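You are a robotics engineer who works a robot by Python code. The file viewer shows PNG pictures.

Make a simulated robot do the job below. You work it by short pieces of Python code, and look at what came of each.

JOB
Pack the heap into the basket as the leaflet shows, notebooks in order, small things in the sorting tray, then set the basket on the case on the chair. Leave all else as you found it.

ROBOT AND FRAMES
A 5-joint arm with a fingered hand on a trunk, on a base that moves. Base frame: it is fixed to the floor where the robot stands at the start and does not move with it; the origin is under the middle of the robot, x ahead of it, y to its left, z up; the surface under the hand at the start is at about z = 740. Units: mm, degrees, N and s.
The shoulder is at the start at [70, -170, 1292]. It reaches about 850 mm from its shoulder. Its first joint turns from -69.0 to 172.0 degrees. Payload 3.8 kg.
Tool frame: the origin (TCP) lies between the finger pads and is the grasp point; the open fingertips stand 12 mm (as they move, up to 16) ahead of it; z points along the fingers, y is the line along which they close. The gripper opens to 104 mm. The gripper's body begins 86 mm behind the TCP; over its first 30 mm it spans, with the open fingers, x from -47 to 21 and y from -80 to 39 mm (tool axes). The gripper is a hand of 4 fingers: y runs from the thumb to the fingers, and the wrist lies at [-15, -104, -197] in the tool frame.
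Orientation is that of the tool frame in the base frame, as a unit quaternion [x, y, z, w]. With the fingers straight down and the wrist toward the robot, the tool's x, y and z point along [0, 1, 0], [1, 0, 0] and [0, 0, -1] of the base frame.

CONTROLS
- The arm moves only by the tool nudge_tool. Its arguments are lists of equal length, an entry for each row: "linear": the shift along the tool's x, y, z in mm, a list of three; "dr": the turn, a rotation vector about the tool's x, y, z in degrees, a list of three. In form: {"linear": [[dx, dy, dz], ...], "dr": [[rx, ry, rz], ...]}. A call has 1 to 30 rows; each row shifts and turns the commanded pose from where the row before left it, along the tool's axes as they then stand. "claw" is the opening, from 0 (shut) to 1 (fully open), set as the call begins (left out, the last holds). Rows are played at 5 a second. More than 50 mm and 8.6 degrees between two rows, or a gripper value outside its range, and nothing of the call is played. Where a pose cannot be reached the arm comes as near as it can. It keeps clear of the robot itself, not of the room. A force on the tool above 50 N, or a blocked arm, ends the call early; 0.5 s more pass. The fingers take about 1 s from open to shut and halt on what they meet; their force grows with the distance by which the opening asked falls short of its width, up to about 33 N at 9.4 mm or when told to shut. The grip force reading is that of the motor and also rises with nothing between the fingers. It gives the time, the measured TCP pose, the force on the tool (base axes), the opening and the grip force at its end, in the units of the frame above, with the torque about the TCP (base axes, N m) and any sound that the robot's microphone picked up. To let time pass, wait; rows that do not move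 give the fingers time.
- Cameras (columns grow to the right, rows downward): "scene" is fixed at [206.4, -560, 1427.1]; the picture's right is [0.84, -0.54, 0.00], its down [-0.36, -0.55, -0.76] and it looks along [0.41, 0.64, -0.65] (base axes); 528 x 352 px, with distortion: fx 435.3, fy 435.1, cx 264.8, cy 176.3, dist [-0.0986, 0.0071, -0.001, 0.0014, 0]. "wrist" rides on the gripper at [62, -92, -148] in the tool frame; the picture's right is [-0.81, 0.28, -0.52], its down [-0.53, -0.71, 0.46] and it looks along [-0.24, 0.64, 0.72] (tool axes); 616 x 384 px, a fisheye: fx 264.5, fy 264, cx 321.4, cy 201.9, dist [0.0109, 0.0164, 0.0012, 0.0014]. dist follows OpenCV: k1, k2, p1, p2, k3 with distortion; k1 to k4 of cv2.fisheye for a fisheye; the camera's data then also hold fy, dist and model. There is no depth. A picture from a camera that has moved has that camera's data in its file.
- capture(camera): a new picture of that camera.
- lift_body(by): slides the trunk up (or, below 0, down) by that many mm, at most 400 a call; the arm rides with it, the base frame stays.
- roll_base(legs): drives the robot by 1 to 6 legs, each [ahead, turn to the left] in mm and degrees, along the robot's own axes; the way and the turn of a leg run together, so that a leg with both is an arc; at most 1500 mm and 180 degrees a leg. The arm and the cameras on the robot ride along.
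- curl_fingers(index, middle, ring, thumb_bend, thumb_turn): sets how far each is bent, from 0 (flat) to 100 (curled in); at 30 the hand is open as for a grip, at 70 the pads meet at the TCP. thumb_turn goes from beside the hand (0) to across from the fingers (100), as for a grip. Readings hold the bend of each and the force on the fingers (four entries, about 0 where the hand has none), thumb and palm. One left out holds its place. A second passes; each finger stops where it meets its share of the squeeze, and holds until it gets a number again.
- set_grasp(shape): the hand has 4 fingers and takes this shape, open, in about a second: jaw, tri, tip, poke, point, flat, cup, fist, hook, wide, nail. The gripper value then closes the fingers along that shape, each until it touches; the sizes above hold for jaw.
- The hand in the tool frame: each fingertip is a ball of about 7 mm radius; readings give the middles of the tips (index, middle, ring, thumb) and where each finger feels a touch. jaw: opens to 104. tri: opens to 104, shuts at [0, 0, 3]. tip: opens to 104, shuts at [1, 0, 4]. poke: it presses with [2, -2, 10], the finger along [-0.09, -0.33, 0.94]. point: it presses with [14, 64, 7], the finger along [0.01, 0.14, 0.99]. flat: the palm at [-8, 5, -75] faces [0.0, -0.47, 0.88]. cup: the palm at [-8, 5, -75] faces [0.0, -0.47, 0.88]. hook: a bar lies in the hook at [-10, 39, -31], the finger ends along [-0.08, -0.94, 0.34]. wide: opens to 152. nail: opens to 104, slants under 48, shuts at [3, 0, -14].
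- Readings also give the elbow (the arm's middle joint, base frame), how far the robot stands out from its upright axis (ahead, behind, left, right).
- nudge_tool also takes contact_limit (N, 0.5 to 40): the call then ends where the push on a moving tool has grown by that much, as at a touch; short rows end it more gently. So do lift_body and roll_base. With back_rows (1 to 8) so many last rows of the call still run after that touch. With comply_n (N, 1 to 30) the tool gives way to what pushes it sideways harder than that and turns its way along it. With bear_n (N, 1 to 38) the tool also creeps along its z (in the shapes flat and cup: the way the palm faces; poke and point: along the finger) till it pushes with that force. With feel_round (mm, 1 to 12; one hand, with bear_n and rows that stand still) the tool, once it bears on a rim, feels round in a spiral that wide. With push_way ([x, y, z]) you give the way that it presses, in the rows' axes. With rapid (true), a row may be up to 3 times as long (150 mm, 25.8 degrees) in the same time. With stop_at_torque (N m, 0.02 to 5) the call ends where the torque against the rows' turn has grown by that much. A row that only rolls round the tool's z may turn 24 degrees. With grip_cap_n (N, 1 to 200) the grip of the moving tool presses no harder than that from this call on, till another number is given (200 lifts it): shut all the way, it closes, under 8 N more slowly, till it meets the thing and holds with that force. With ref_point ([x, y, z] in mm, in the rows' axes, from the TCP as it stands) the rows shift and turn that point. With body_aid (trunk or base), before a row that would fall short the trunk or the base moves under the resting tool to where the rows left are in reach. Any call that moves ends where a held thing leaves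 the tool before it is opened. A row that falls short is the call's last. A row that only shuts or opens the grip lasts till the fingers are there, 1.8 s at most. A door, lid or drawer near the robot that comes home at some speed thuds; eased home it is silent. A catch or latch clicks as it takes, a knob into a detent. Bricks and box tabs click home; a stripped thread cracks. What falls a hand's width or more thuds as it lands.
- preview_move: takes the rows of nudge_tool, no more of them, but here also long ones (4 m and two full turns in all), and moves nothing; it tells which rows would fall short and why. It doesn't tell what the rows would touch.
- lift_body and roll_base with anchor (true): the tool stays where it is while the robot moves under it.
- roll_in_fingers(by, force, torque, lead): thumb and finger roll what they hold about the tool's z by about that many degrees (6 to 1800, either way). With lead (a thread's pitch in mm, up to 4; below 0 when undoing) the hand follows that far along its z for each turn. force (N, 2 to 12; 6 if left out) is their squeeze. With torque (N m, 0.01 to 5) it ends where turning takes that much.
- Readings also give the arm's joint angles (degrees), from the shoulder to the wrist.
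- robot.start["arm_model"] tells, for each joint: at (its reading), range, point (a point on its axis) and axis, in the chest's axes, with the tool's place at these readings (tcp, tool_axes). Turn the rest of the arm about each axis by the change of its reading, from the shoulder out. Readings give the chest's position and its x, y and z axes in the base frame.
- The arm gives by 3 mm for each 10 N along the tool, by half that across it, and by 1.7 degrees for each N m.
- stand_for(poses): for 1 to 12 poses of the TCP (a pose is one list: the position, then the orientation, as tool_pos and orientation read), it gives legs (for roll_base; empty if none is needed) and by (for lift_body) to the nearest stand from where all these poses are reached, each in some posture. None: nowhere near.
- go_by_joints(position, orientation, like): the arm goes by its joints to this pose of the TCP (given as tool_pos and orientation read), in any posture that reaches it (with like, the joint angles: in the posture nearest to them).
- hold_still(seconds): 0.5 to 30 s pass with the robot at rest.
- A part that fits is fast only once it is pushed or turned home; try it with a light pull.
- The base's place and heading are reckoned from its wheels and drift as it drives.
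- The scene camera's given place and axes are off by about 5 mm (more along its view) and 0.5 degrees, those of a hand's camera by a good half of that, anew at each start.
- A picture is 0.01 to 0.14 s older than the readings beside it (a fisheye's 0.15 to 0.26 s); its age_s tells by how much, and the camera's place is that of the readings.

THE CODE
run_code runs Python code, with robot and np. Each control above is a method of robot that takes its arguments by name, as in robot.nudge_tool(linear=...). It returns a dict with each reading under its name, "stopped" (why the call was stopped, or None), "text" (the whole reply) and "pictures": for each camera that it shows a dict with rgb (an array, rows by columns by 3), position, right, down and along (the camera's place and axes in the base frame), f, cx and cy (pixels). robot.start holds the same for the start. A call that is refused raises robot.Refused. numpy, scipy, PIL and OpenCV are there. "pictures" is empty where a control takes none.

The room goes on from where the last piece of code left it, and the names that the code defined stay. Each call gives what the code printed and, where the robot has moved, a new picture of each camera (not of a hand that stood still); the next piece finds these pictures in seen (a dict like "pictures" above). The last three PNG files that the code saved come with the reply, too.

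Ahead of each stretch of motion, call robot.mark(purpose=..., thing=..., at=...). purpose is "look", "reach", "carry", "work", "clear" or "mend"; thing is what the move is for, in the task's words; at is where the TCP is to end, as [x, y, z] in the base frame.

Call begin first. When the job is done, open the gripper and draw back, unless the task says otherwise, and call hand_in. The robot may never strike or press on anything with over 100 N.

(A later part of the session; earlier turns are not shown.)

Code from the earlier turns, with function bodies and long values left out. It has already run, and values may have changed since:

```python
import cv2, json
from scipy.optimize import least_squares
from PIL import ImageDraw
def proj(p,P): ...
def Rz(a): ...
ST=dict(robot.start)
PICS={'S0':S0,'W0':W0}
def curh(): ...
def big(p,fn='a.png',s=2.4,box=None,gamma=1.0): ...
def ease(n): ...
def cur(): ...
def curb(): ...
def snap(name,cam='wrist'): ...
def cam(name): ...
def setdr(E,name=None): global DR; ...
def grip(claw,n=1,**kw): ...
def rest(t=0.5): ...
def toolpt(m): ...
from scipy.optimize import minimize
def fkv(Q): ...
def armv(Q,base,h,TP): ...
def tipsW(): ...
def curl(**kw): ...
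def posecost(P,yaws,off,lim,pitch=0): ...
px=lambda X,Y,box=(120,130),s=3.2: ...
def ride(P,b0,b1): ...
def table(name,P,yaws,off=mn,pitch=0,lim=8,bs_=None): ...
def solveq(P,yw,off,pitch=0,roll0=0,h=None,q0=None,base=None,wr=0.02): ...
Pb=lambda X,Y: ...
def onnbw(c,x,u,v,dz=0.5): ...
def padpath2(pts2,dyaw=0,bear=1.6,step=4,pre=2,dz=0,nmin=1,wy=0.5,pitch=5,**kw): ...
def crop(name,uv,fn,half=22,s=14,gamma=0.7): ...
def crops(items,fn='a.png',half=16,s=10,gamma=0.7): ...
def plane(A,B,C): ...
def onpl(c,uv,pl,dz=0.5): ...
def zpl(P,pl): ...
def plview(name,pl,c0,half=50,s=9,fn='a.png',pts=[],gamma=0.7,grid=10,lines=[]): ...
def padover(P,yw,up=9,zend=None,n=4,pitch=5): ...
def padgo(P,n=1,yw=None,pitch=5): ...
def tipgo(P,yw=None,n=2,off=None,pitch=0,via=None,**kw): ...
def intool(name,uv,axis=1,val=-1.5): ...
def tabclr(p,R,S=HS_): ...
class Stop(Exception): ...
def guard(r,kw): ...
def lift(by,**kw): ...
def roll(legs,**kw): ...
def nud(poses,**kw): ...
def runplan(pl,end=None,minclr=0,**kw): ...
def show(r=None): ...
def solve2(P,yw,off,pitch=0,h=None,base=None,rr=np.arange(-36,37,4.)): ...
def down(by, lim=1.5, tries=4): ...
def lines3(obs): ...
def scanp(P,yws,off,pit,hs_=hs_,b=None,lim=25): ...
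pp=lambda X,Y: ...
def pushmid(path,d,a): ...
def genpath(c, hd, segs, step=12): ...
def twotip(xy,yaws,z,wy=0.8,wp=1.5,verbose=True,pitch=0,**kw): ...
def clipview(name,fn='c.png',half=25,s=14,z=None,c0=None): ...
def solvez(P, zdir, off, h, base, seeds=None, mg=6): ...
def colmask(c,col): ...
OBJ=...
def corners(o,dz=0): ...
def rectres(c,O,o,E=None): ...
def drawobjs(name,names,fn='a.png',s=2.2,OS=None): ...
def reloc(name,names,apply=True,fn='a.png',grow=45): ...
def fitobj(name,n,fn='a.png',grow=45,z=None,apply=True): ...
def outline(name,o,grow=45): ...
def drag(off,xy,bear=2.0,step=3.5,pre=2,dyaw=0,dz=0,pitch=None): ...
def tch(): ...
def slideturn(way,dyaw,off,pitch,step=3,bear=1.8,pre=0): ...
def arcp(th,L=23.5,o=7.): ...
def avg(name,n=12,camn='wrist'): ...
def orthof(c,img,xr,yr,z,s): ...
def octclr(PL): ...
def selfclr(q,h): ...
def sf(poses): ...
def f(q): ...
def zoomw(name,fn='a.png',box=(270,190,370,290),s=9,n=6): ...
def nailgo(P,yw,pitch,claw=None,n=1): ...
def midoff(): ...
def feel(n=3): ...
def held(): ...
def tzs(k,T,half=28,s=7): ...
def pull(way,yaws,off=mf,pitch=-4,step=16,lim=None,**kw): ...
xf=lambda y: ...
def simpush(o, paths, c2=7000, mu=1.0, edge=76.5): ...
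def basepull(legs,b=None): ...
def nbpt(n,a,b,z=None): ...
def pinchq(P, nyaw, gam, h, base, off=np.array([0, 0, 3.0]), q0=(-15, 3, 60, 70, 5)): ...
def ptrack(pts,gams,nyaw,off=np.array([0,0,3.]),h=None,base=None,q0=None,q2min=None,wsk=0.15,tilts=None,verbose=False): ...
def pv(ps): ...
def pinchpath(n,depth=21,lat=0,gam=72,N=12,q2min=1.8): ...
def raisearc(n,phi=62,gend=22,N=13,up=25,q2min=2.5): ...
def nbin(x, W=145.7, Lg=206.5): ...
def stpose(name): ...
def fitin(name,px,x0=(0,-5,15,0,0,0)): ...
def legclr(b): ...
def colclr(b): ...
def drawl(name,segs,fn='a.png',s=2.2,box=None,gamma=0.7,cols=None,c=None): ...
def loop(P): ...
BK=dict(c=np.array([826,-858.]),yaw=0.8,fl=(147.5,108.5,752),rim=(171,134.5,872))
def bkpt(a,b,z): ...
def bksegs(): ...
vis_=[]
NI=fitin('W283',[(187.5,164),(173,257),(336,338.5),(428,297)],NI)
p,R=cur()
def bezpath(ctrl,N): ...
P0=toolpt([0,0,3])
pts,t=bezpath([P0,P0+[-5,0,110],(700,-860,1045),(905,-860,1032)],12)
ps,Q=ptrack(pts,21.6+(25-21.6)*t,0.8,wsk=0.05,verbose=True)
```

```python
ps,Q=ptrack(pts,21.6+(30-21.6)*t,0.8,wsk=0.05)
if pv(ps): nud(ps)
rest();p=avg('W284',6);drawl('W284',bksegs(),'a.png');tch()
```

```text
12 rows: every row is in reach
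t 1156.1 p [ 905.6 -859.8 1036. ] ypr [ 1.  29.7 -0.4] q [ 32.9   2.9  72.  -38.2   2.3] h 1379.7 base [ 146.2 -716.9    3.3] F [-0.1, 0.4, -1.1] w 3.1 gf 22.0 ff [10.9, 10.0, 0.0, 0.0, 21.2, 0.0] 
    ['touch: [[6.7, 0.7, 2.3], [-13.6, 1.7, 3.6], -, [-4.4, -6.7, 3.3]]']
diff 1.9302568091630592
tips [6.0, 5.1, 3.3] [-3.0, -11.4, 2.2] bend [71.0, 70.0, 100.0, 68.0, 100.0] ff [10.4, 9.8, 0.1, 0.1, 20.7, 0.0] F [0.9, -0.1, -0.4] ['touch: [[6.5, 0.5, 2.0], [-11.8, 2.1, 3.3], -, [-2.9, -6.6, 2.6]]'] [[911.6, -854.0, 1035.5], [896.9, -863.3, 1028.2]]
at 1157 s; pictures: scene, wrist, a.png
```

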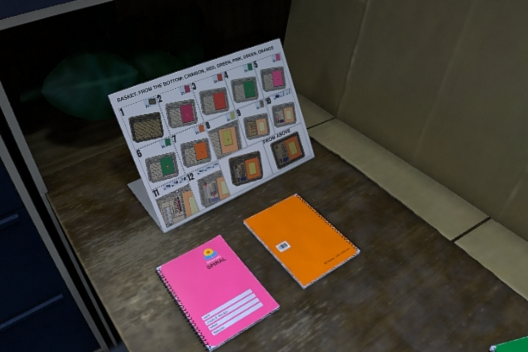

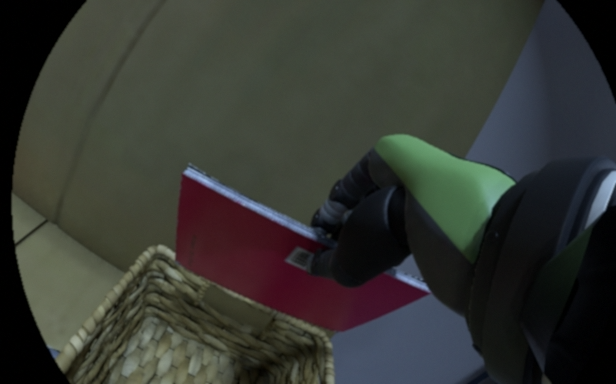

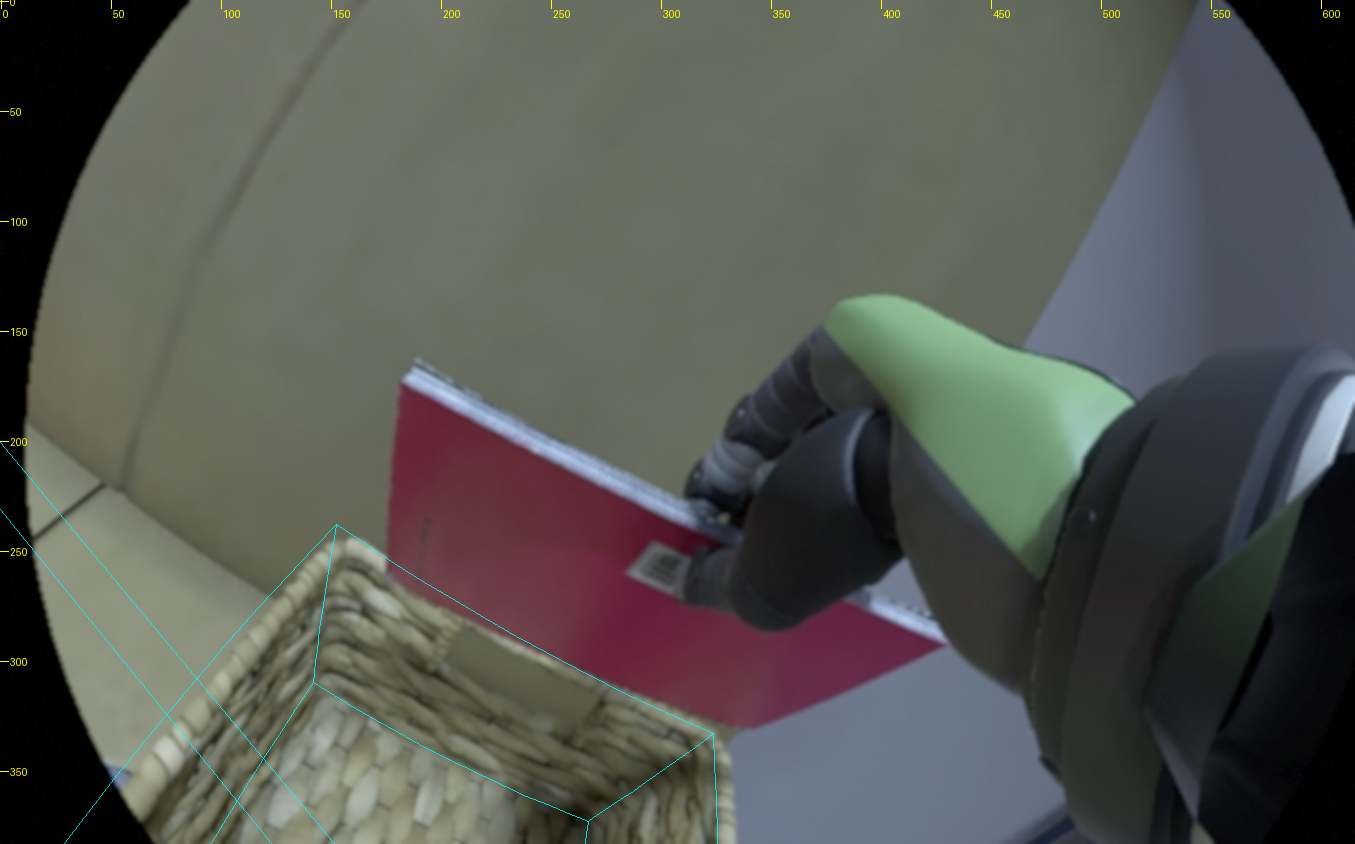

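```python
def bksurf(step=3):
    fx,fy,fz=BK['fl'];P=[]
    for a in np.arange(-140,145,step):
        for b in np.arange(-104,105,step): P.append((a,b,fz))
    for z in np.arange(758,866,step):
        k=(z-fz)/120.;wx=fx+k*(163-fx);wy=fy+k*(126-fy)
        P+=[(a,s*wy,z) for a in np.arange(-wx,wx,step) for s in (1,-1)]+[(wx,b,z) for b in np.arange(-wy,wy,step) if not (z>828 and abs(b)<55)]
    P=np.array(P);return P@Rz(BK['yaw']).T+np.r_[BK['c'],0]
def bandp(c,s1=0.9,s2=5):
    g=np.log(c['rgb'].astype(np.float32).mean(2)+8);return cv2.GaussianBlur(g,(0,0),s1)-cv2.GaussianBlur(g,(0,0),s2)
def wick(name):
    c=cam(name);hsv=cv2.cvtColor(cv2.GaussianBlur(c['rgb'],(0,0),1.5).astype(np.float32)/255,cv2.COLOR_RGB2HSV);m=(hsv[...,0]>35)&(hsv[...,0]<100)&(hsv[...,1]<0.6)&(PICS[name]['mask']==0)
    return cv2.erode(cv2.morphologyEx(m.astype(np.uint8),cv2.MORPH_CLOSE,np.ones((5,5),np.uint8)),np.ones((7,7),np.uint8))>0
def samp(img,uv): return cv2.remap(img.astype(np.float32),uv[None,:,0].astype(np.float32),uv[None,:,1].astype(np.float32),cv2.INTER_LINEAR,borderValue=0)[0]
BP=bksurf(3.5)
def inview(c,P):
    # not hidden by the rim: the sight line must pass through the opening
    d=c['position']-P;k=(870-P[:,2])/np.maximum(d[:,2],1e-3);X=((P+d*k[:,None])-np.r_[BK['c'],0])@Rz(BK['yaw'])
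    return (np.abs(X[:,0])<163)&(np.abs(X[:,1])<126)|(k>1)
def bkloc(name,ref='W128',apply=True,rng=16,zmin=0):
    cr=cam(ref);c=cam(name);Ir=bandp(cr);I=bandp(c);P=BP[BP[:,2]>=zmin];uv=proj(cr,P);ok=(samp(wick(ref),uv)>0.9)&inview(cr,P)&inview(c,P);P=P[ok];vr=samp(Ir,uv[ok]);M=wick(name).astype(np.float32);c0=np.array([920,-858.,0])
    def ncc(x):
        u=proj(c,(P-c0)@Rz(x[2]).T+c0+[x[0],x[1],x[3] if len(x)>3 else 0]);w=samp(M,u);v=samp(I,u);return (w*v*vr).sum()/np.sqrt((w*v*v).sum()*(w*vr*vr).sum()+1e-9),w.sum()
    G=[(ncc((a,b,t))[0],a,b,t) for a in range(-rng,rng+1,4) for b in range(-rng,rng+1,4) for t in (-2,0,2)];G.sort(reverse=True)
    r=min((minimize(lambda x:-ncc(x)[0]+2e-4*x[3]**2,np.r_[g[1:],0.],method='Nelder-Mead',options=dict(initial_simplex=np.r_[g[1:],0.]+np.vstack([np.zeros(4),np.diag([2,2,0.7,2])]),xatol=0.1,fatol=1e-4)) for g in G[:3]),key=lambda r:r.fun)
    x=r.x;print('basket seen shifted by',x,'ncc',np.round(ncc(x),2),'next',[round(g[0],2) for g in G[:4]])
    Ri=Rz(-x[2]);E=np.r_[(c0-Ri@(c0+[x[0],x[1],0]))[:2],-x[2]]
    if apply: setdr(E,name);print('base',curb())
    return E
def drawl(name,segs,fn='a.png',s=2.2,box=None,gamma=0.7,cols=None,c=None):
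    c=cam(name) if c is None else c;im=big(PICS[name],fn,s,box=box,gamma=gamma);d=ImageDraw.Draw(im,'RGBA');bx=box or (0,0)
    for i,(a,b) in enumerate(segs):
        P=np.linspace(a,b,24);D_=P-c['position'];ok=D_@c['along']/np.linalg.norm(D_,axis=1)>0.3
        if ok.sum()>1: d.line([tuple(u) for u in (proj(c,P[ok])+0.5-np.array(bx[:2]))*s],fill=(cols[i] if cols else (0,255,255,200)))
    im.save(fn);return im
bkloc('W127',apply=False);bkloc('W283',apply=False);E=bkloc('W284')
NI=fitin('W284',[(182,174),(175.5,260),(338,331),(430,293)],NI);p,R=cur();NW=p+nbin(NI)@R.T;print(NW.round())
drawl('W284',bksegs()+loop(NW),'a.png',s=3,box=(30,130,470,384))
```

```text
basket seen shifted by [ 0.6 -0.5  0.   2.2] ncc [   0.9 6556.8] next [np.float32(0.79), np.float32(0.69), np.float32(0.48), np.float32(0.45)]
basket seen shifted by [ 3.4 -6.1  0.4 -2.3] ncc [   0.7 2460.9] next [np.float32(0.65), np.float32(0.64), np.float32(0.62), np.float32(0.6)]
basket seen shifted by [-2.1 -7.8  0.3  1.9] ncc [   0.9 3190.5] next [np.float32(0.84), np.float32(0.7), np.float32(0.61), np.float32(0.6)]
base [ 149.3 -705.1    3. ]
[ 1.1 -5.  12.8 -4.8  5.  -3.4] [ 0.1 -0.5 -0.2  0.6  0.5 -0.6 -0.4  0.5  0. ]
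[[ 896. -747. 1034.]
 [ 957. -760.  903.]
 [ 962. -965.  924.]
 [ 900. -953. 1056.]]
at 1157 s; pictures: a.png
```

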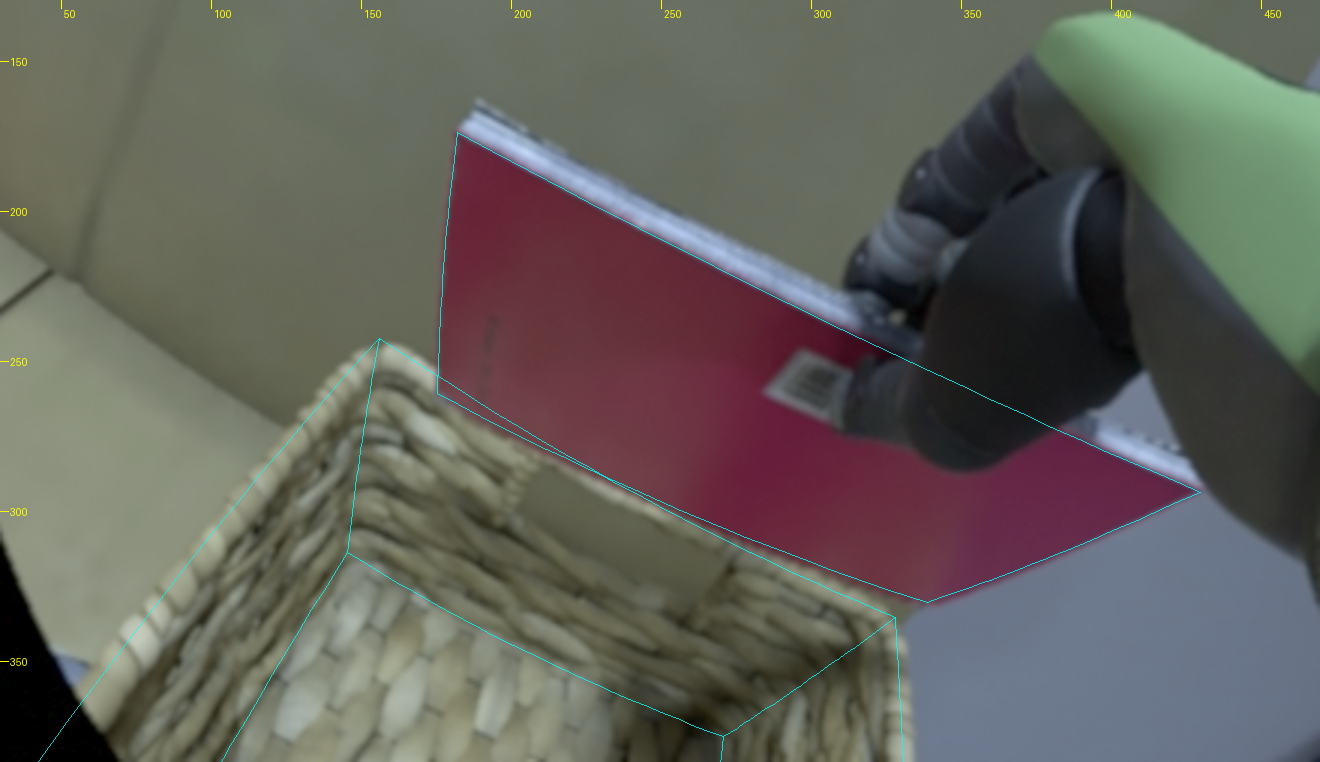

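```python
def nbW(p=None,R=None):
    if p is None: p,R=cur()
    return p+nbin(NI)@R.T
def inbk(P): return (np.array(P)-np.r_[BK['c'],0])@Rz(BK['yaw'])
def levelpose(a,z,gam,b=0,frac=1.0):
    # bottom edge's middle at (a,b,z) in the basket's frame, the edge level
    mb=nbin(NI)[1:3].mean(0);tl_=0.
    for k in range(4):
        ps,Q=ptrack([bkpt(a,b,z)],[gam],BK['yaw'],off=mb,wsk=0.02,tilts=tl_);W=nbW(*ps[0]);tl_-=frac*np.degrees((W[1,2]-W[2,2])/206.5)
    return mb,tl_
mb,tl_=levelpose(131,865,30);P0=toolpt(mb);R0=cur()[1];t0=np.degrees(np.arcsin(R0[2,0]));t=np.array(ease(4))
pts=P0+(bkpt(131,0,865)-P0)*np.c_[np.minimum(1,t*1.4),np.minimum(1,t*1.4),t]
ps,Q=ptrack(pts,[30]*4,BK['yaw'],off=mb,wsk=0.02,tilts=t0+(tl_-t0)*np.minimum(1,t*1.4),verbose=True);print(inbk(nbW(*ps[-1])).round())
if pv(ps): nud(ps)
lift(-75)
rest();p=avg('W285',4);drawl('W285',bksegs()+loop(nbW()),'a.png');print(inbk(nbW()).round())
```

```text
q [ 32.4   3.   71.  -36.6   4. ] err 0.0 gam 30.0 tilt 1.1 skew -1.1
  q [ 31.9   3.3  68.7 -33.9   7.2] err 0.0 gam 30.0 tilt 3.8 skew -2.4
  q [ 31.6   3.4  66.  -31.1   9.3] err 0.0 gam 30.0 tilt 5.6 skew -3.3
  q [ 31.6   3.4  64.3 -29.4   9.3] err 0.0 gam 30.0 tilt 5.6 skew -3.3
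[[  75.  106.  998.]
 [ 136.  103.  865.]
 [ 126. -103.  865.]
 [  66. -100.  998.]]
4 rows: every row is in reach
t 1157.8 p [ 904.5 -856.2  988.1] ypr [-5.8 29.3  6.5] q [ 31.6   3.4  64.2 -29.3   9.4] h 1379.7 base [ 149.4 -705.     3. ] F [-0.2, -0.3, -2.1] w 3.0 gf 21.6 ff [10.5, 9.8, 0.0, 0.0, 20.8, 0.0] 
    ['touch: [[5.1, 1.6, 2.2], [-11.9, 1.8, 2.6], -, [-3.0, -6.8, 2.8]]']
t 1159.2 p [ 905.3 -855.3  913.5] ypr [-5.8 29.3  6.3] q [ 31.6   3.4  64.6 -29.7   9.4] h 1305.0 base [ 150.5 -705.2    3. ] F [0.2, -0.2, -1.4] w 2.8 gf 22.3 ff [10.9, 9.4, 0.1, 0.1, 20.7, 0.0] 
    ['touch: [[6.4, 2.5, 3.2], [-11.8, 2.2, 2.6], -, [-2.1, -6.0, 3.7]]']
diff 3.035748106060606
[[  73.  105.  922.]
 [ 133.  103.  790.]
 [ 123. -103.  789.]
 [  63. -101.  922.]]
at 1160 s; pictures: scene, wrist, a.png
```

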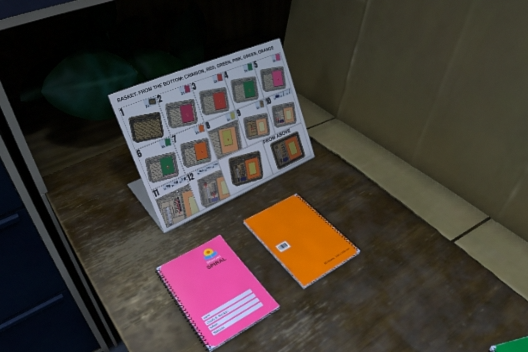

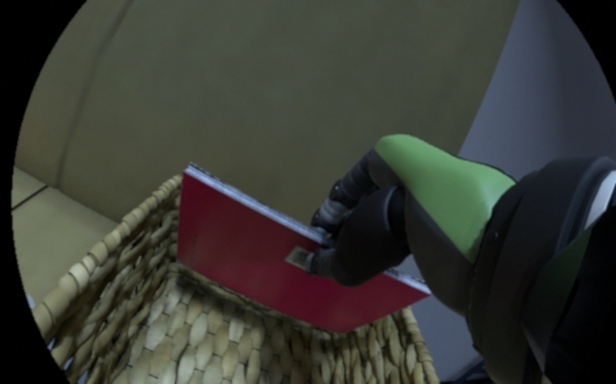

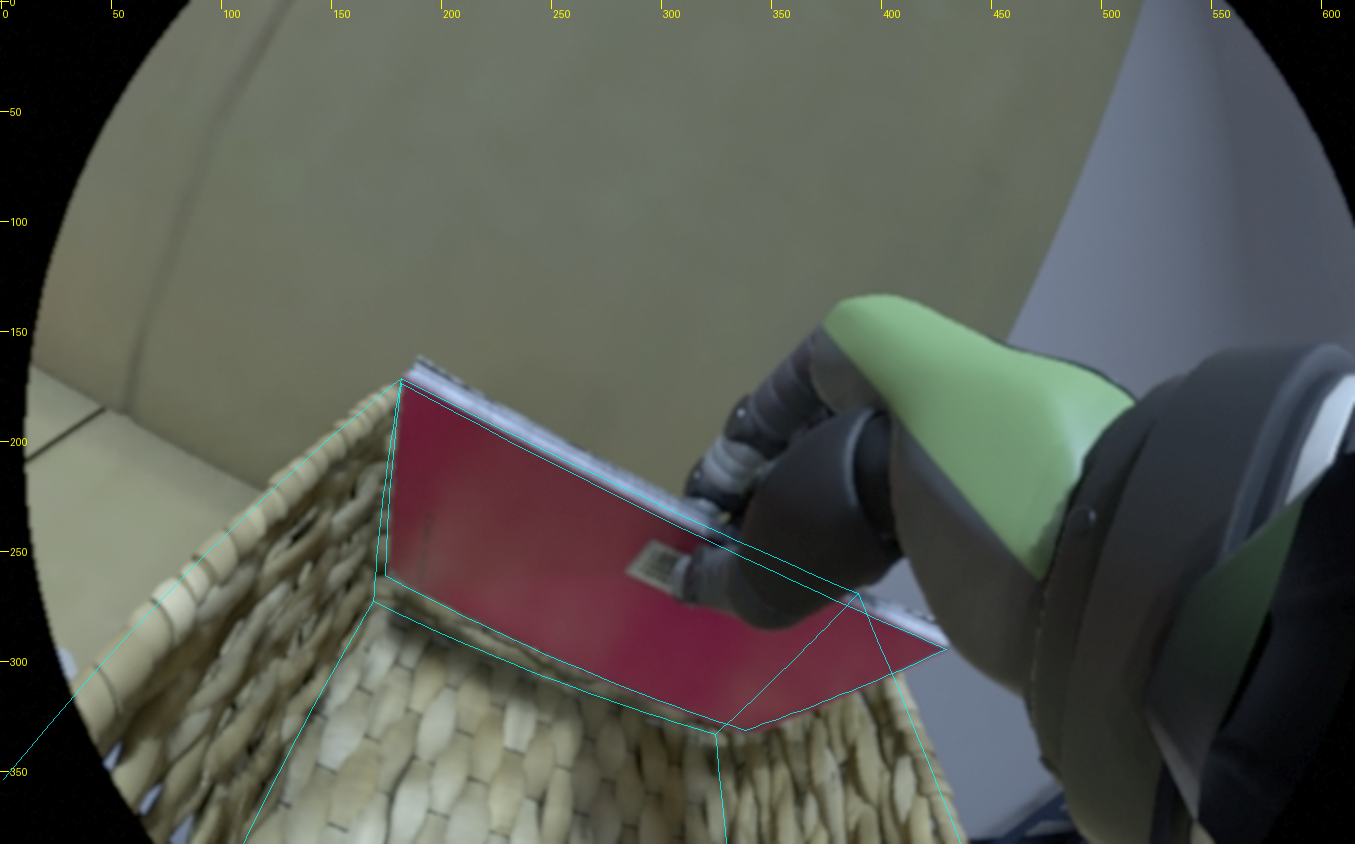

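```python
P0=toolpt(mb);R0=cur()[1];t0=np.degrees(np.arcsin(R0[2,0]))
ps,Q=ptrack([P0+[4.5,0,-8]],[30],BK['yaw'],off=mb,wsk=0.02,tilts=t0-0.8);nud(ps)
lift(-38,contact_limit=2.5);tch();print(inbk(nbW()).round())
rest();p=avg('W286',4);drawl('W286',bksegs()+loop(nbW()),'a.png')
```

```text
t 1160.3 p [ 908.8 -854.3  905.8] ypr [-5.  30.1  5.9] q [ 31.9   3.2  61.7 -26.3   8.5] h 1304.0 base [ 149.  -705.1    3. ] F [-0.7, 1.1, -1.0] w 2.8 gf 22.4 ff [10.8, 9.4, 0.0, 0.1, 20.7, 0.0] 
    ['touch: [[5.4, 1.9, 2.0], [-11.7, 1.9, 3.1], -, [-2.4, -6.0, 4.0]]']
t 1162.7 p [ 908.1 -856.2  880. ] ypr [-5.1 30.1  5.9] q [ 31.9   3.3  62.4 -27.    8.6] h 1278.4 base [ 148.5 -705.9    3. ] F [0.8, -0.1, -0.5] w 2.8 gf 22.4 ff [10.8, 9.4, 0.1, 0.0, 20.7, 0.0] STOP the force on the tool changed by as much as was asked; the commanded pose is now the measured one
    ['touch: [[5.7, 2.8, 3.3], [-12.2, 1.4, 2.4], -, [-2.1, -6.4, 3.0]]']
tips [6.5, 6.4, 2.3] [-3.0, -11.4, 2.2] bend [71.0, 70.0, 100.0, 68.0, 100.0] ff [10.8, 9.4, 0.1, 0.0, 20.7, 0.0] F [0.8, -0.1, -0.5] ['touch: [[5.7, 2.8, 3.3], [-12.2, 1.4, 2.4], -, [-2.1, -6.4, 3.0]]'] [[915.0, -850.1, 881.8], [899.2, -858.2, 872.1]]
[[  76.  106.  888.]
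 [ 138.  102.  756.]
 [ 130. -104.  758.]
 [  68. -101.  890.]]
diff 3.816971331619769
at 1163 s; pictures: scene, wrist, a.png
```

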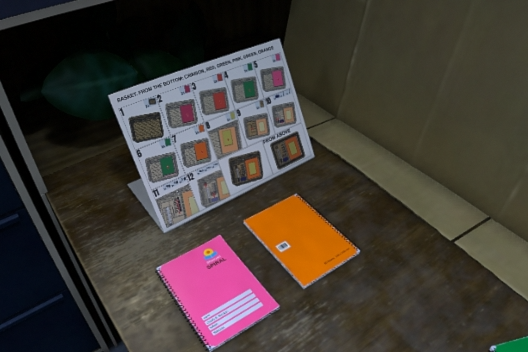

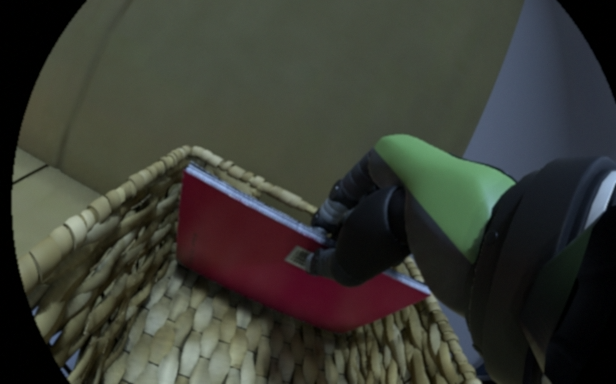

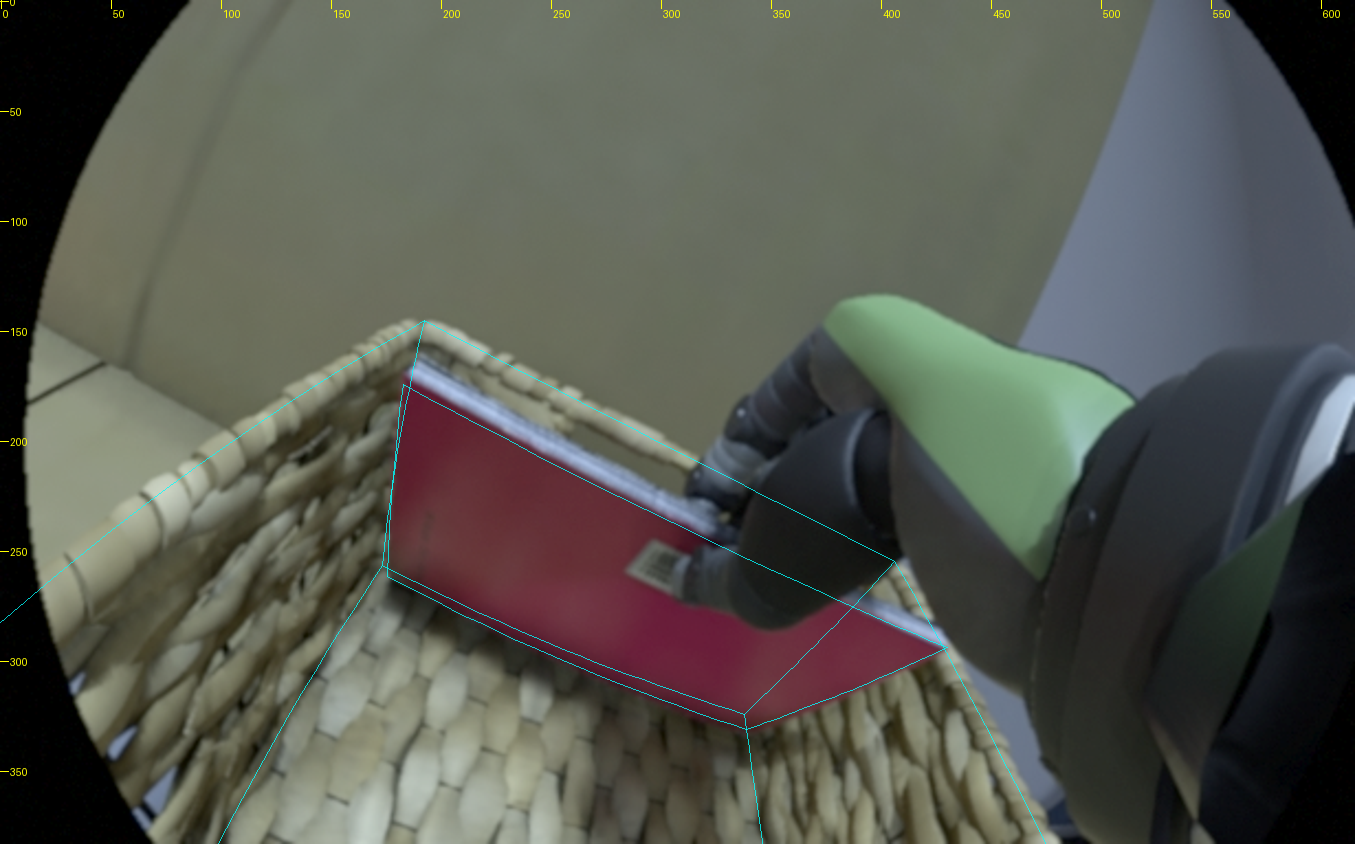

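```python
print(rest(0.6)['text'].split('\n')[-3:],[l for l in ST['text'].split('\n') if 'force' in l])
lift(-6,contact_limit=4);r=rest(0.6);print([l for l in r['text'].split('\n') if 'force' in l or 'touch' in l]);print(inbk(nbW()).round())
```

```text
['chest position: [124.0, -723.7, 1278.4]', 'chest axes: [[1.0, 0.0007, 0.0], [-0.0007, 1.0, 0.0003], [0.0, -0.0003, 1.0]]', 'stops so far: 2, the hardest at 55 N'] ['force: [-0.5, -0.6, -0.1]', 'mean force: [-0.5, -0.45, -0.6]', 'gripper_force: 22.6', 'finger forces: [10.9, 9.4, 0.0, 0.1, 20.9, 0.0]']
t 1165.0 p [ 908.  -855.3  878.6] ypr [-5.1 30.1  5.9] q [ 31.8   3.3  62.  -26.6   8.6] h 1277.6 base [ 149.2 -705.6    3. ] F [-0.7, -1.7, 1.6] w 2.8 gf 21.7 ff [10.8, 9.7, 0.0, 0.0, 21.1, 0.1] STOP the force on the tool changed by as much as was asked; the commanded pose is now the measured one
    ['touch: [[6.1, 1.8, 3.7], [-12.5, 2.3, 2.5], -, [-2.9, -6.6, 3.2]]']
['force: [-0.4, -0.5, -0.2]', 'mean force: [-0.57, -1.06, 0.41]', 'gripper_force: 21.8', 'finger forces: [11.4, 10.5, 0.1, 0.0, 21.0, 0.0]', 'touch: [[6.1, 2.2, 2.4], [-6.3, 2.2, 4.2], -, [-2.0, -7.0, 3.4]]']
[[  75.  106.  886.]
 [ 136.  103.  755.]
 [ 129. -103.  756.]
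 [  67. -100.  888.]]
at 1166 s; pictures: scene, wrist
```

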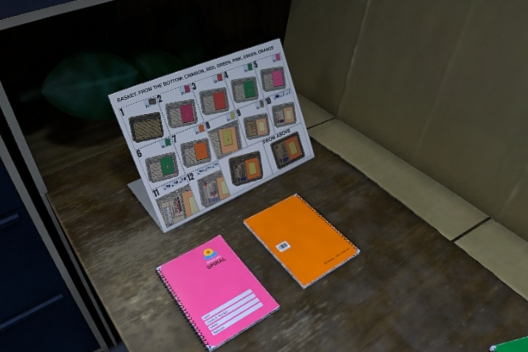

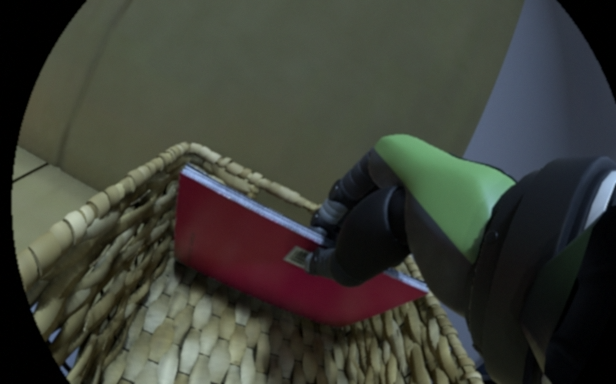

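```python
curl(index=18,middle=18,thumb_bend=52);tch()
rest();p=avg('W287',4);big(p,'a.png',2.2,gamma=0.7);tch()
```

```text
t 1166.8 p [ 906.3 -855.6  878. ] ypr [-5.1 30.2  6. ] q [ 31.9   3.3  61.8 -26.3   8.6] h 1277.7 base [ 149.5 -705.3    3. ] F [-0.9, -0.6, 0.1] w 63.0 gf 0.5 ff [0.1, 0.0, 0.1, 0.0, 0.4, 0.0] 
    ['mean force: [-0.25, -0.18, -0.19]', 'touch: [-, -, -, [-2.5, -30.7, 1.4]]']
   tips [[8.2, 38.7, 7.6], [-1.0, 42.2, 10.0], [-25.0, -4.0, -66.0], [-3.6, -38.1, 2.6]] bend [44.0, 40.0, 100.0, 49.0, 100.0]
tips [8.2, 38.7, 7.6] [-3.6, -38.1, 2.6] bend [44.0, 40.0, 100.0, 49.0, 100.0] ff [0.1, 0.0, 0.1, 0.0, 0.4, 0.0] F [-0.9, -0.6, 0.1] ['touch: [-, -, -, [-2.5, -30.7, 1.4]]'] [[943.8, -850.0, 891.7], [874.7, -856.1, 856.3]]
diff 5.94137242965368
tips [12.9, 62.1, 0.6] [-0.7, -16.5, 0.7] bend [28.0, 25.0, 100.0, 59.0, 100.0] ff [0.0, 0.0, 0.1, 0.0, 0.4, 0.1] F [0.4, 0.3, -0.1] ['touch: [-, -, -, [0.4, -9.2, 1.2]]'] [[960.5, -847.6, 910.0], [892.5, -855.1, 869.1]]
at 1168 s; pictures: scene, wrist, a.png
```

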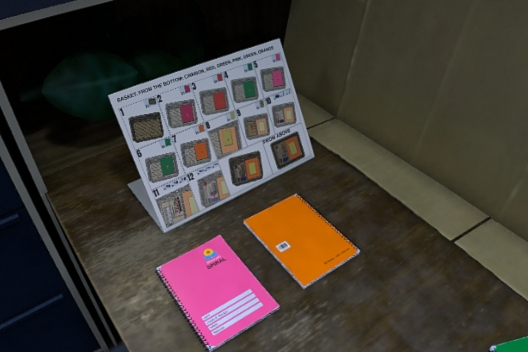

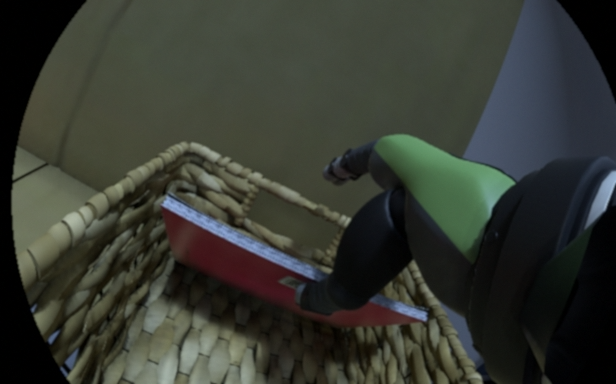

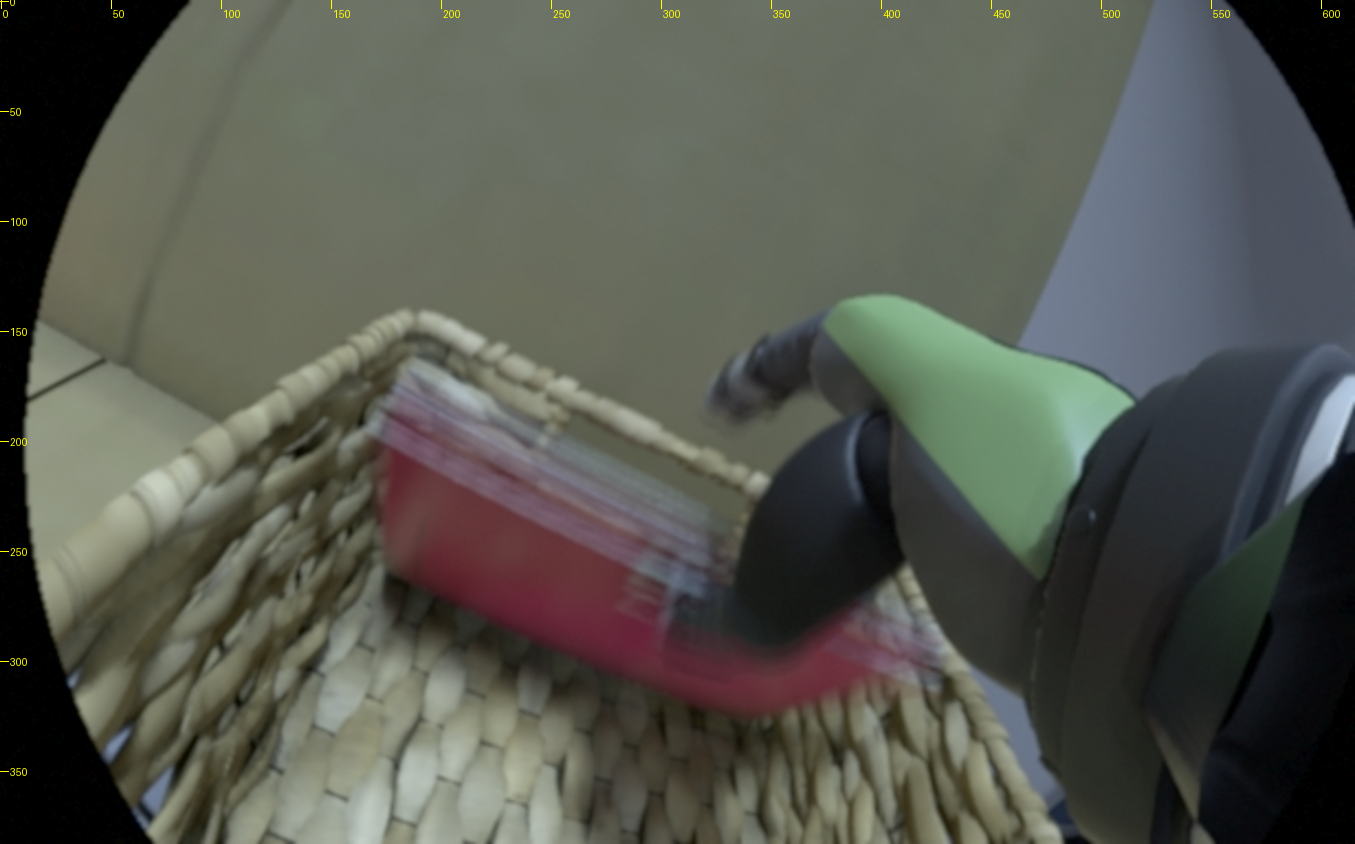

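```python
for i in range(3): r=rest(0.5);print(r['clock'],r['fingertips'][3],r['fingertips'][0],r['bend'],r['finger forces'][4],r.get('touch'))
p=snap('W288');big(p,'a.png',2.2,gamma=0.7)
```

```text
1168.4 [4.4, -20.4, 1.9] [13.6, 75.4, -4.2] [18.0, 17.0, 100.0, 58.0, 98.0] 0.3 [None, None, None, [5.8, -12.9, 2.2]]
1169.0 [1.6, -41.3, 3.4] [14.3, 73.5, -4.8] [19.0, 18.0, 100.0, 57.0, 97.0] 0.4 [None, None, None, [3.3, -34.8, -8.6]]
1169.6 [5.1, -21.7, 2.2] [14.3, 73.5, -4.8] [19.0, 18.0, 100.0, 55.0, 97.0] 0.4 [None, None, None, [6.4, -15.5, 1.8]]
at 1170 s; pictures: scene, wrist, a.png
```

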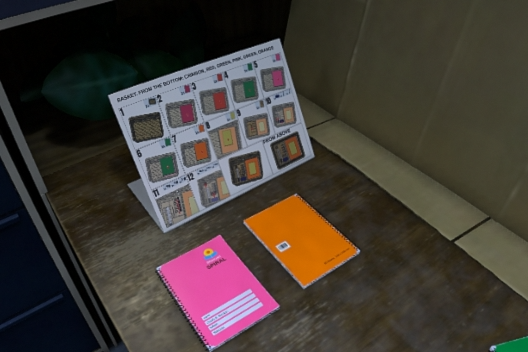

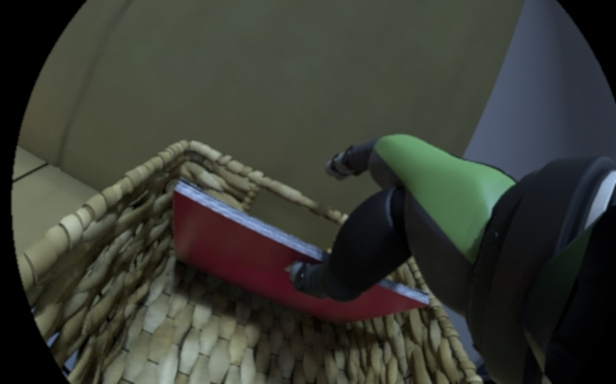

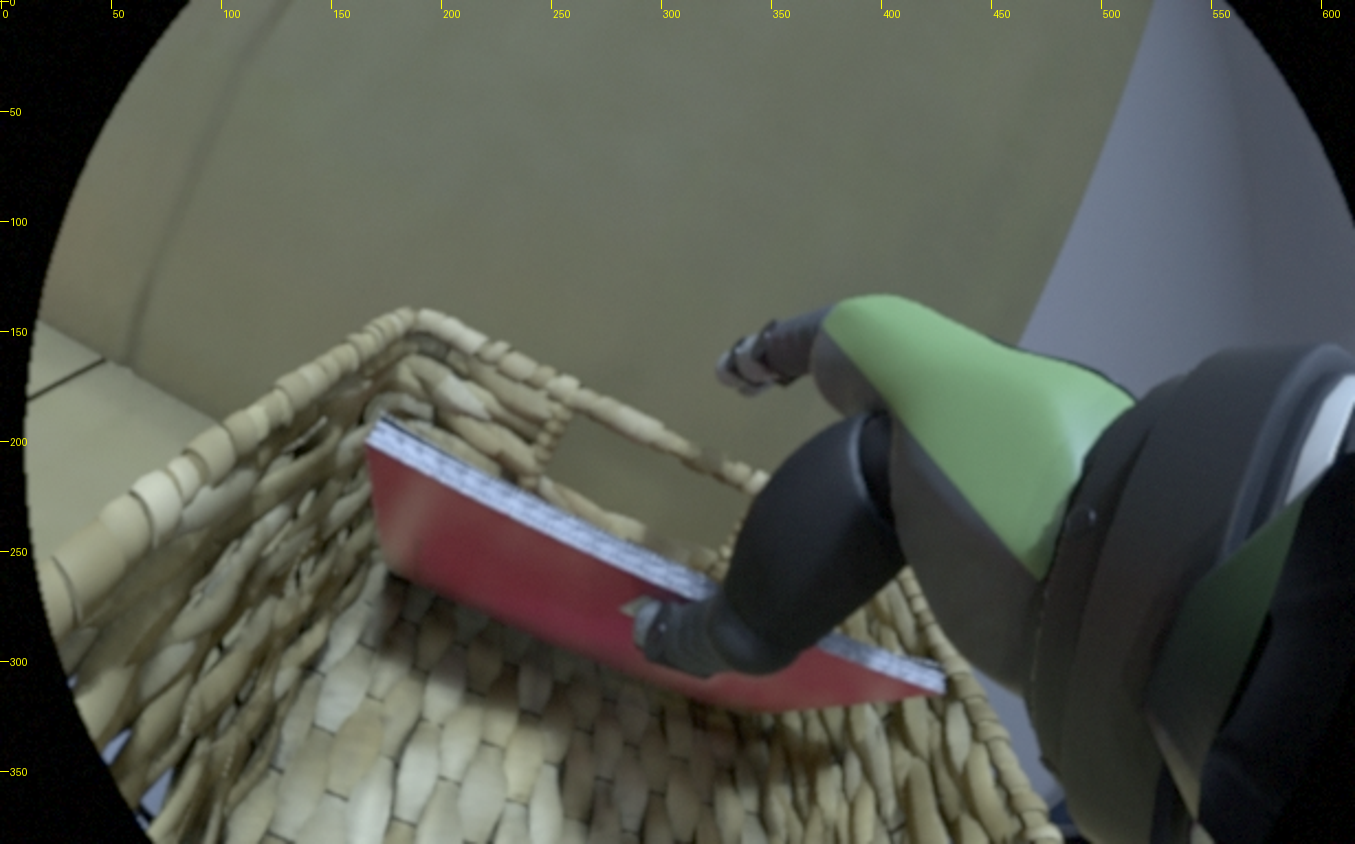

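```python
grip(0.68,n=3)
for i in range(2): r=rest(0.5);print(r['clock'],r['fingertips'],r['shape'],r['finger forces'][4],r.get('touch'))
p=snap('W289');big(p,'a.png',2.2,gamma=0.7)
```

```text
t 1171.6 p [ 906.3 -855.8  878. ] ypr [-5.1 30.3  6. ] q [ 31.9   3.3  61.8 -26.4   8.5] h 1277.7 base [ 149.6 -705.3    3. ] F [-0.1, -0.5, -1.2] w 67.6 gf 0.0 ff [0.0, 0.0, 0.0, 0.0, 0.6, 0.1] 
    ['mean force: [-0.45, 0.13, -0.31]', 'touch: [-, -, -, [0.8, -33.2, 0.2]]']
1172.1 [[9.1, 43.3, 4.5], [-9.5, 41.5, 2.5], [-24.6, -6.3, -55.7], [1.5, -42.3, 3.7]] tri 0.5 [None, None, None, [2.0, -35.2, 0.1]]
1172.6 [[9.1, 43.3, 4.5], [-9.5, 41.5, 2.5], [-24.6, -6.3, -55.7], [0.4, -43.0, 3.8]] tri 0.5 [None, None, None, [0.5, -35.6, -0.9]]
at 1173 s; pictures: scene, wrist, a.png
```

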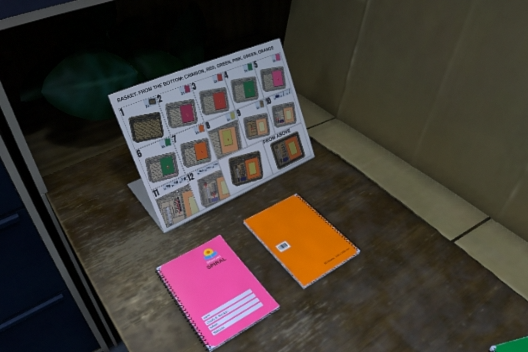

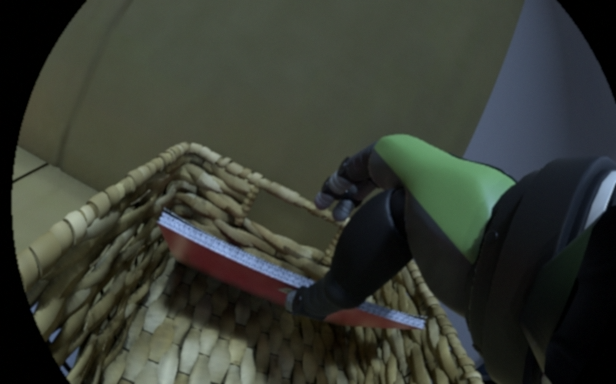

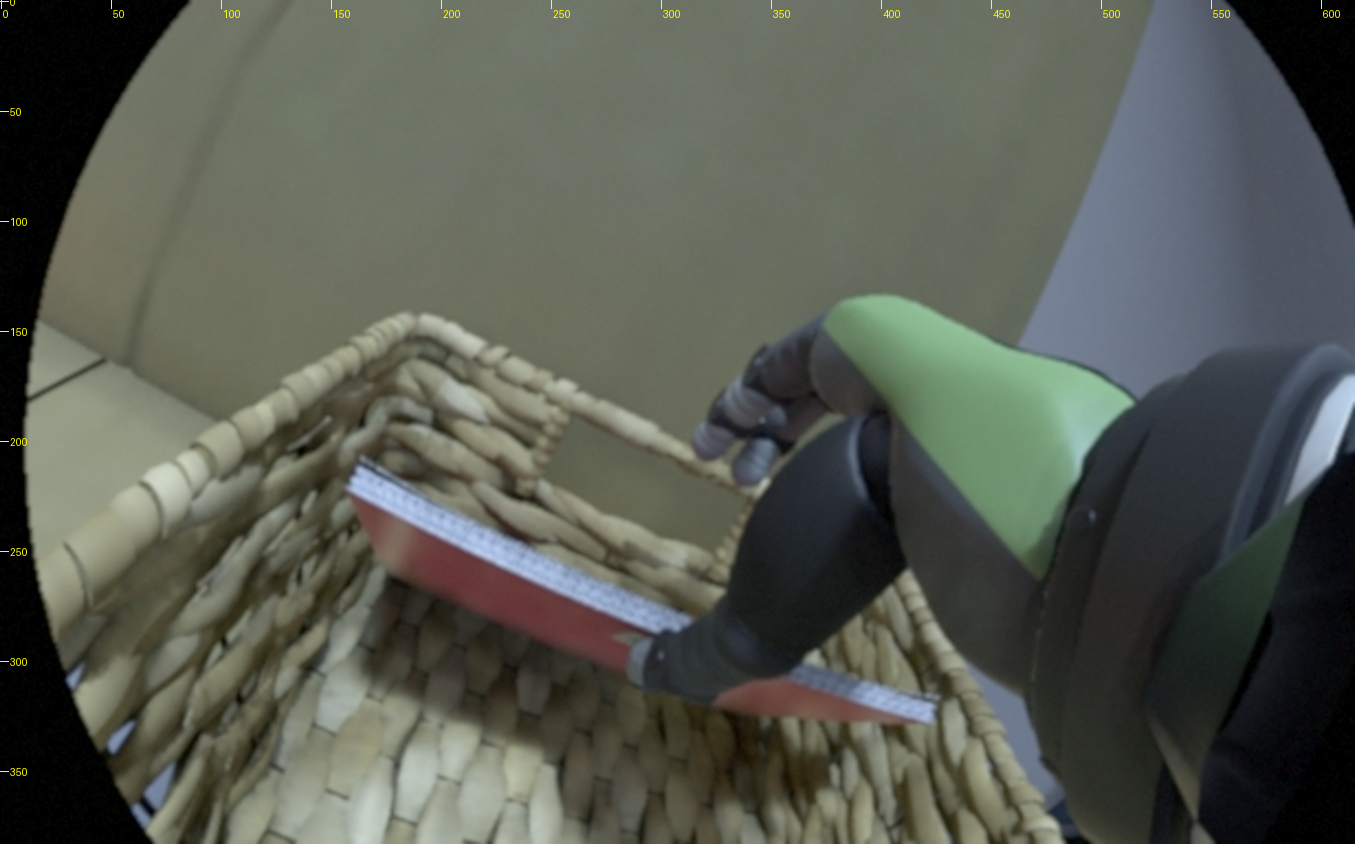

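```python
c=cam('W289');px=np.array([(158.5,223),(176,257),(348,325),(424,328)])
def leanpts(x):
    # x: foot a,b ; foot z ; yaw ; tilt from upright
    d=np.array([-np.sin(np.radians(x[4])),0,np.cos(np.radians(x[4]))])*145.7;L_=np.array([0,103.25,0]);P=np.array([L_+d,L_,-L_,-L_+d])@Rz(x[3]).T+[x[0],x[1],x[2]]
    return P@Rz(BK['yaw']).T+np.r_[BK['c'],0]
r=least_squares(lambda x:np.r_[((proj(c,leanpts(x))-px)*np.array([1,1,0.3,1])[:,None]).ravel(),(x[2]-755)*0.5],[133,0,755,-2,40]);LX=r.x;print(LX,r.fun.round(1))
NWL=leanpts(LX);Em=(NWL[0]+NWL[3])/2;p,R=cur();print('edge in tool',R.T@(Em-p),'thumb',ST['fingertips'][3],inbk(tipsW()[3]))
drawl('W289',bksegs()+loop(NWL),'a.png',s=3,box=(100,120,480,384))
```

```text
[143.6   1.8 756.    0.8  41.2] [-0.  -0.2  0.5  0.5 -3.2 -1.   0.2  0.2  0.5]
edge in tool [ -3.6 -34.2  -6.1] thumb [0.4, -43.0, 3.8] [ 45.3   5.8 853.1]
at 1173 s; pictures: a.png
```

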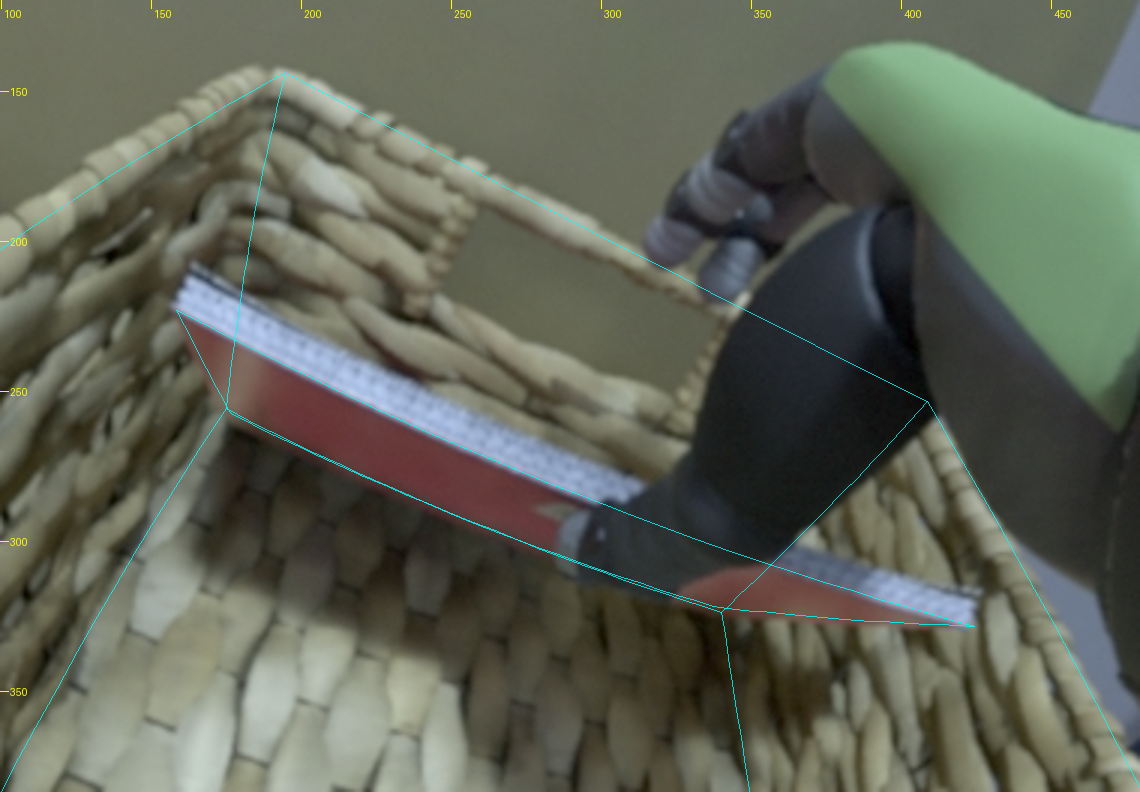

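```python
def bksdf(P):
    # distance to the basket's walls (rim 8 mm thick), from the inside or above
    X=inbk(P);z=np.clip(X[...,2],752,877);k=(z-752)/120;wx=147.5+k*(163-147.5)+5;wy=108.5+k*(126-108.5)+5
    dx=np.abs(X[...,0])-wx;dy=np.abs(X[...,1])-wy;ins=(dx<0)&(dy<0)
    d=np.where(ins,np.minimum(-dx,-dy),np.hypot(np.maximum(dx,0),np.maximum(dy,0)));d=np.maximum(d-5,0);return np.hypot(d,np.maximum(X[...,2]-877,0))
HB=np.array([[92,-92,-148],[62,-122,-148],[69,-111,-170],[62,-92,-123],[82,-72,-133],[-47,-80,-100],[21,-80,-100],[-47,39,-90],[0,-70,-45],[-47,-40,-60]],float)
def armclr(Q,h=None,base=None):
    h=curh() if h is None else h;base=curb() if base is None else base;H,A,p,R=armv(np.atleast_2d(Q),base,h,HB)
    Fa=np.stack([A[:,0]+(A[:,2]-A[:,0])*k for k in np.linspace(0,1,9)],1);W5=p+np.einsum('nij,j->ni',R,[-15,-70,-150.])
    return bksdf(H).min(1).round(),(bksdf(Fa).min(1)-50).round(),(bksdf(W5)-45).round()
def layarc(foot,th0,zend,e,gend=18,N=12,dfoot=1,b=None):
    R0=cur()[1];fw=Rz(BK['yaw'])@[1.,0,0];g0=np.degrees(np.arctan2(R0[:,2]@fw,-R0[2,2]));t0=np.degrees(np.arcsin(R0[2,0]));E0=inbk(toolpt(e));t=np.array(ease(N))
    th1=np.degrees(np.arccos((zend-foot[2])/145.7));th=np.radians(th0+(th1-th0)*t);a0=np.radians(th0)
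    d0=E0-np.array([foot[0]-145.7*np.sin(a0),E0[1],foot[2]+145.7*np.cos(a0)]);print('start offset',d0.round(1))
    b=foot[1] if b is None else b
    pts=[bkpt(foot[0]+dfoot*s-145.7*np.sin(a)+d0[0]*(1-s),E0[1]+(b-E0[1])*s,foot[2]+145.7*np.cos(a)+d0[2]*(1-s)) for a,s in zip(th,t)]
    ps,Q=ptrack(pts,g0+(gend-g0)*t**1.2,BK['yaw'],off=e,wsk=0.05,tilts=t0*(1-t));print(Q[[0,-1]].round(),*armclr(Q),sep='\n');return ps,Q
eT=np.array([0.5,-35,-5.5]);ps,Q=layarc(LX[:3],LX[4],775,eT,gend=19)
p,R=ps[-1];print([inbk(p+R@np.array(t_)).round() for t_ in ST['fingertips']]);pv(ps)
```

```text
start offset [-0.1  0.  -0.5]
[[ 31.   3.  62. -27.   8.]
 [ 30.   3.  53. -27.   3.]]
[86. 85. 82. 75. 68. 61. 54. 48. 44. 40. 37. 35.]
[68. 64. 59. 54. 49. 44. 39. 33. 28. 22. 18. 16.]
[96. 90. 82. 75. 69. 62. 57. 52. 48. 46. 44. 44.]
[array([ 77.,   9., 791.]), array([ 75.,  -9., 792.]), array([ 11., -23., 832.]), array([ -4.,   2., 764.])]
12 rows: every row is in reach
at 1173 s; pictures: scene, wrist
```

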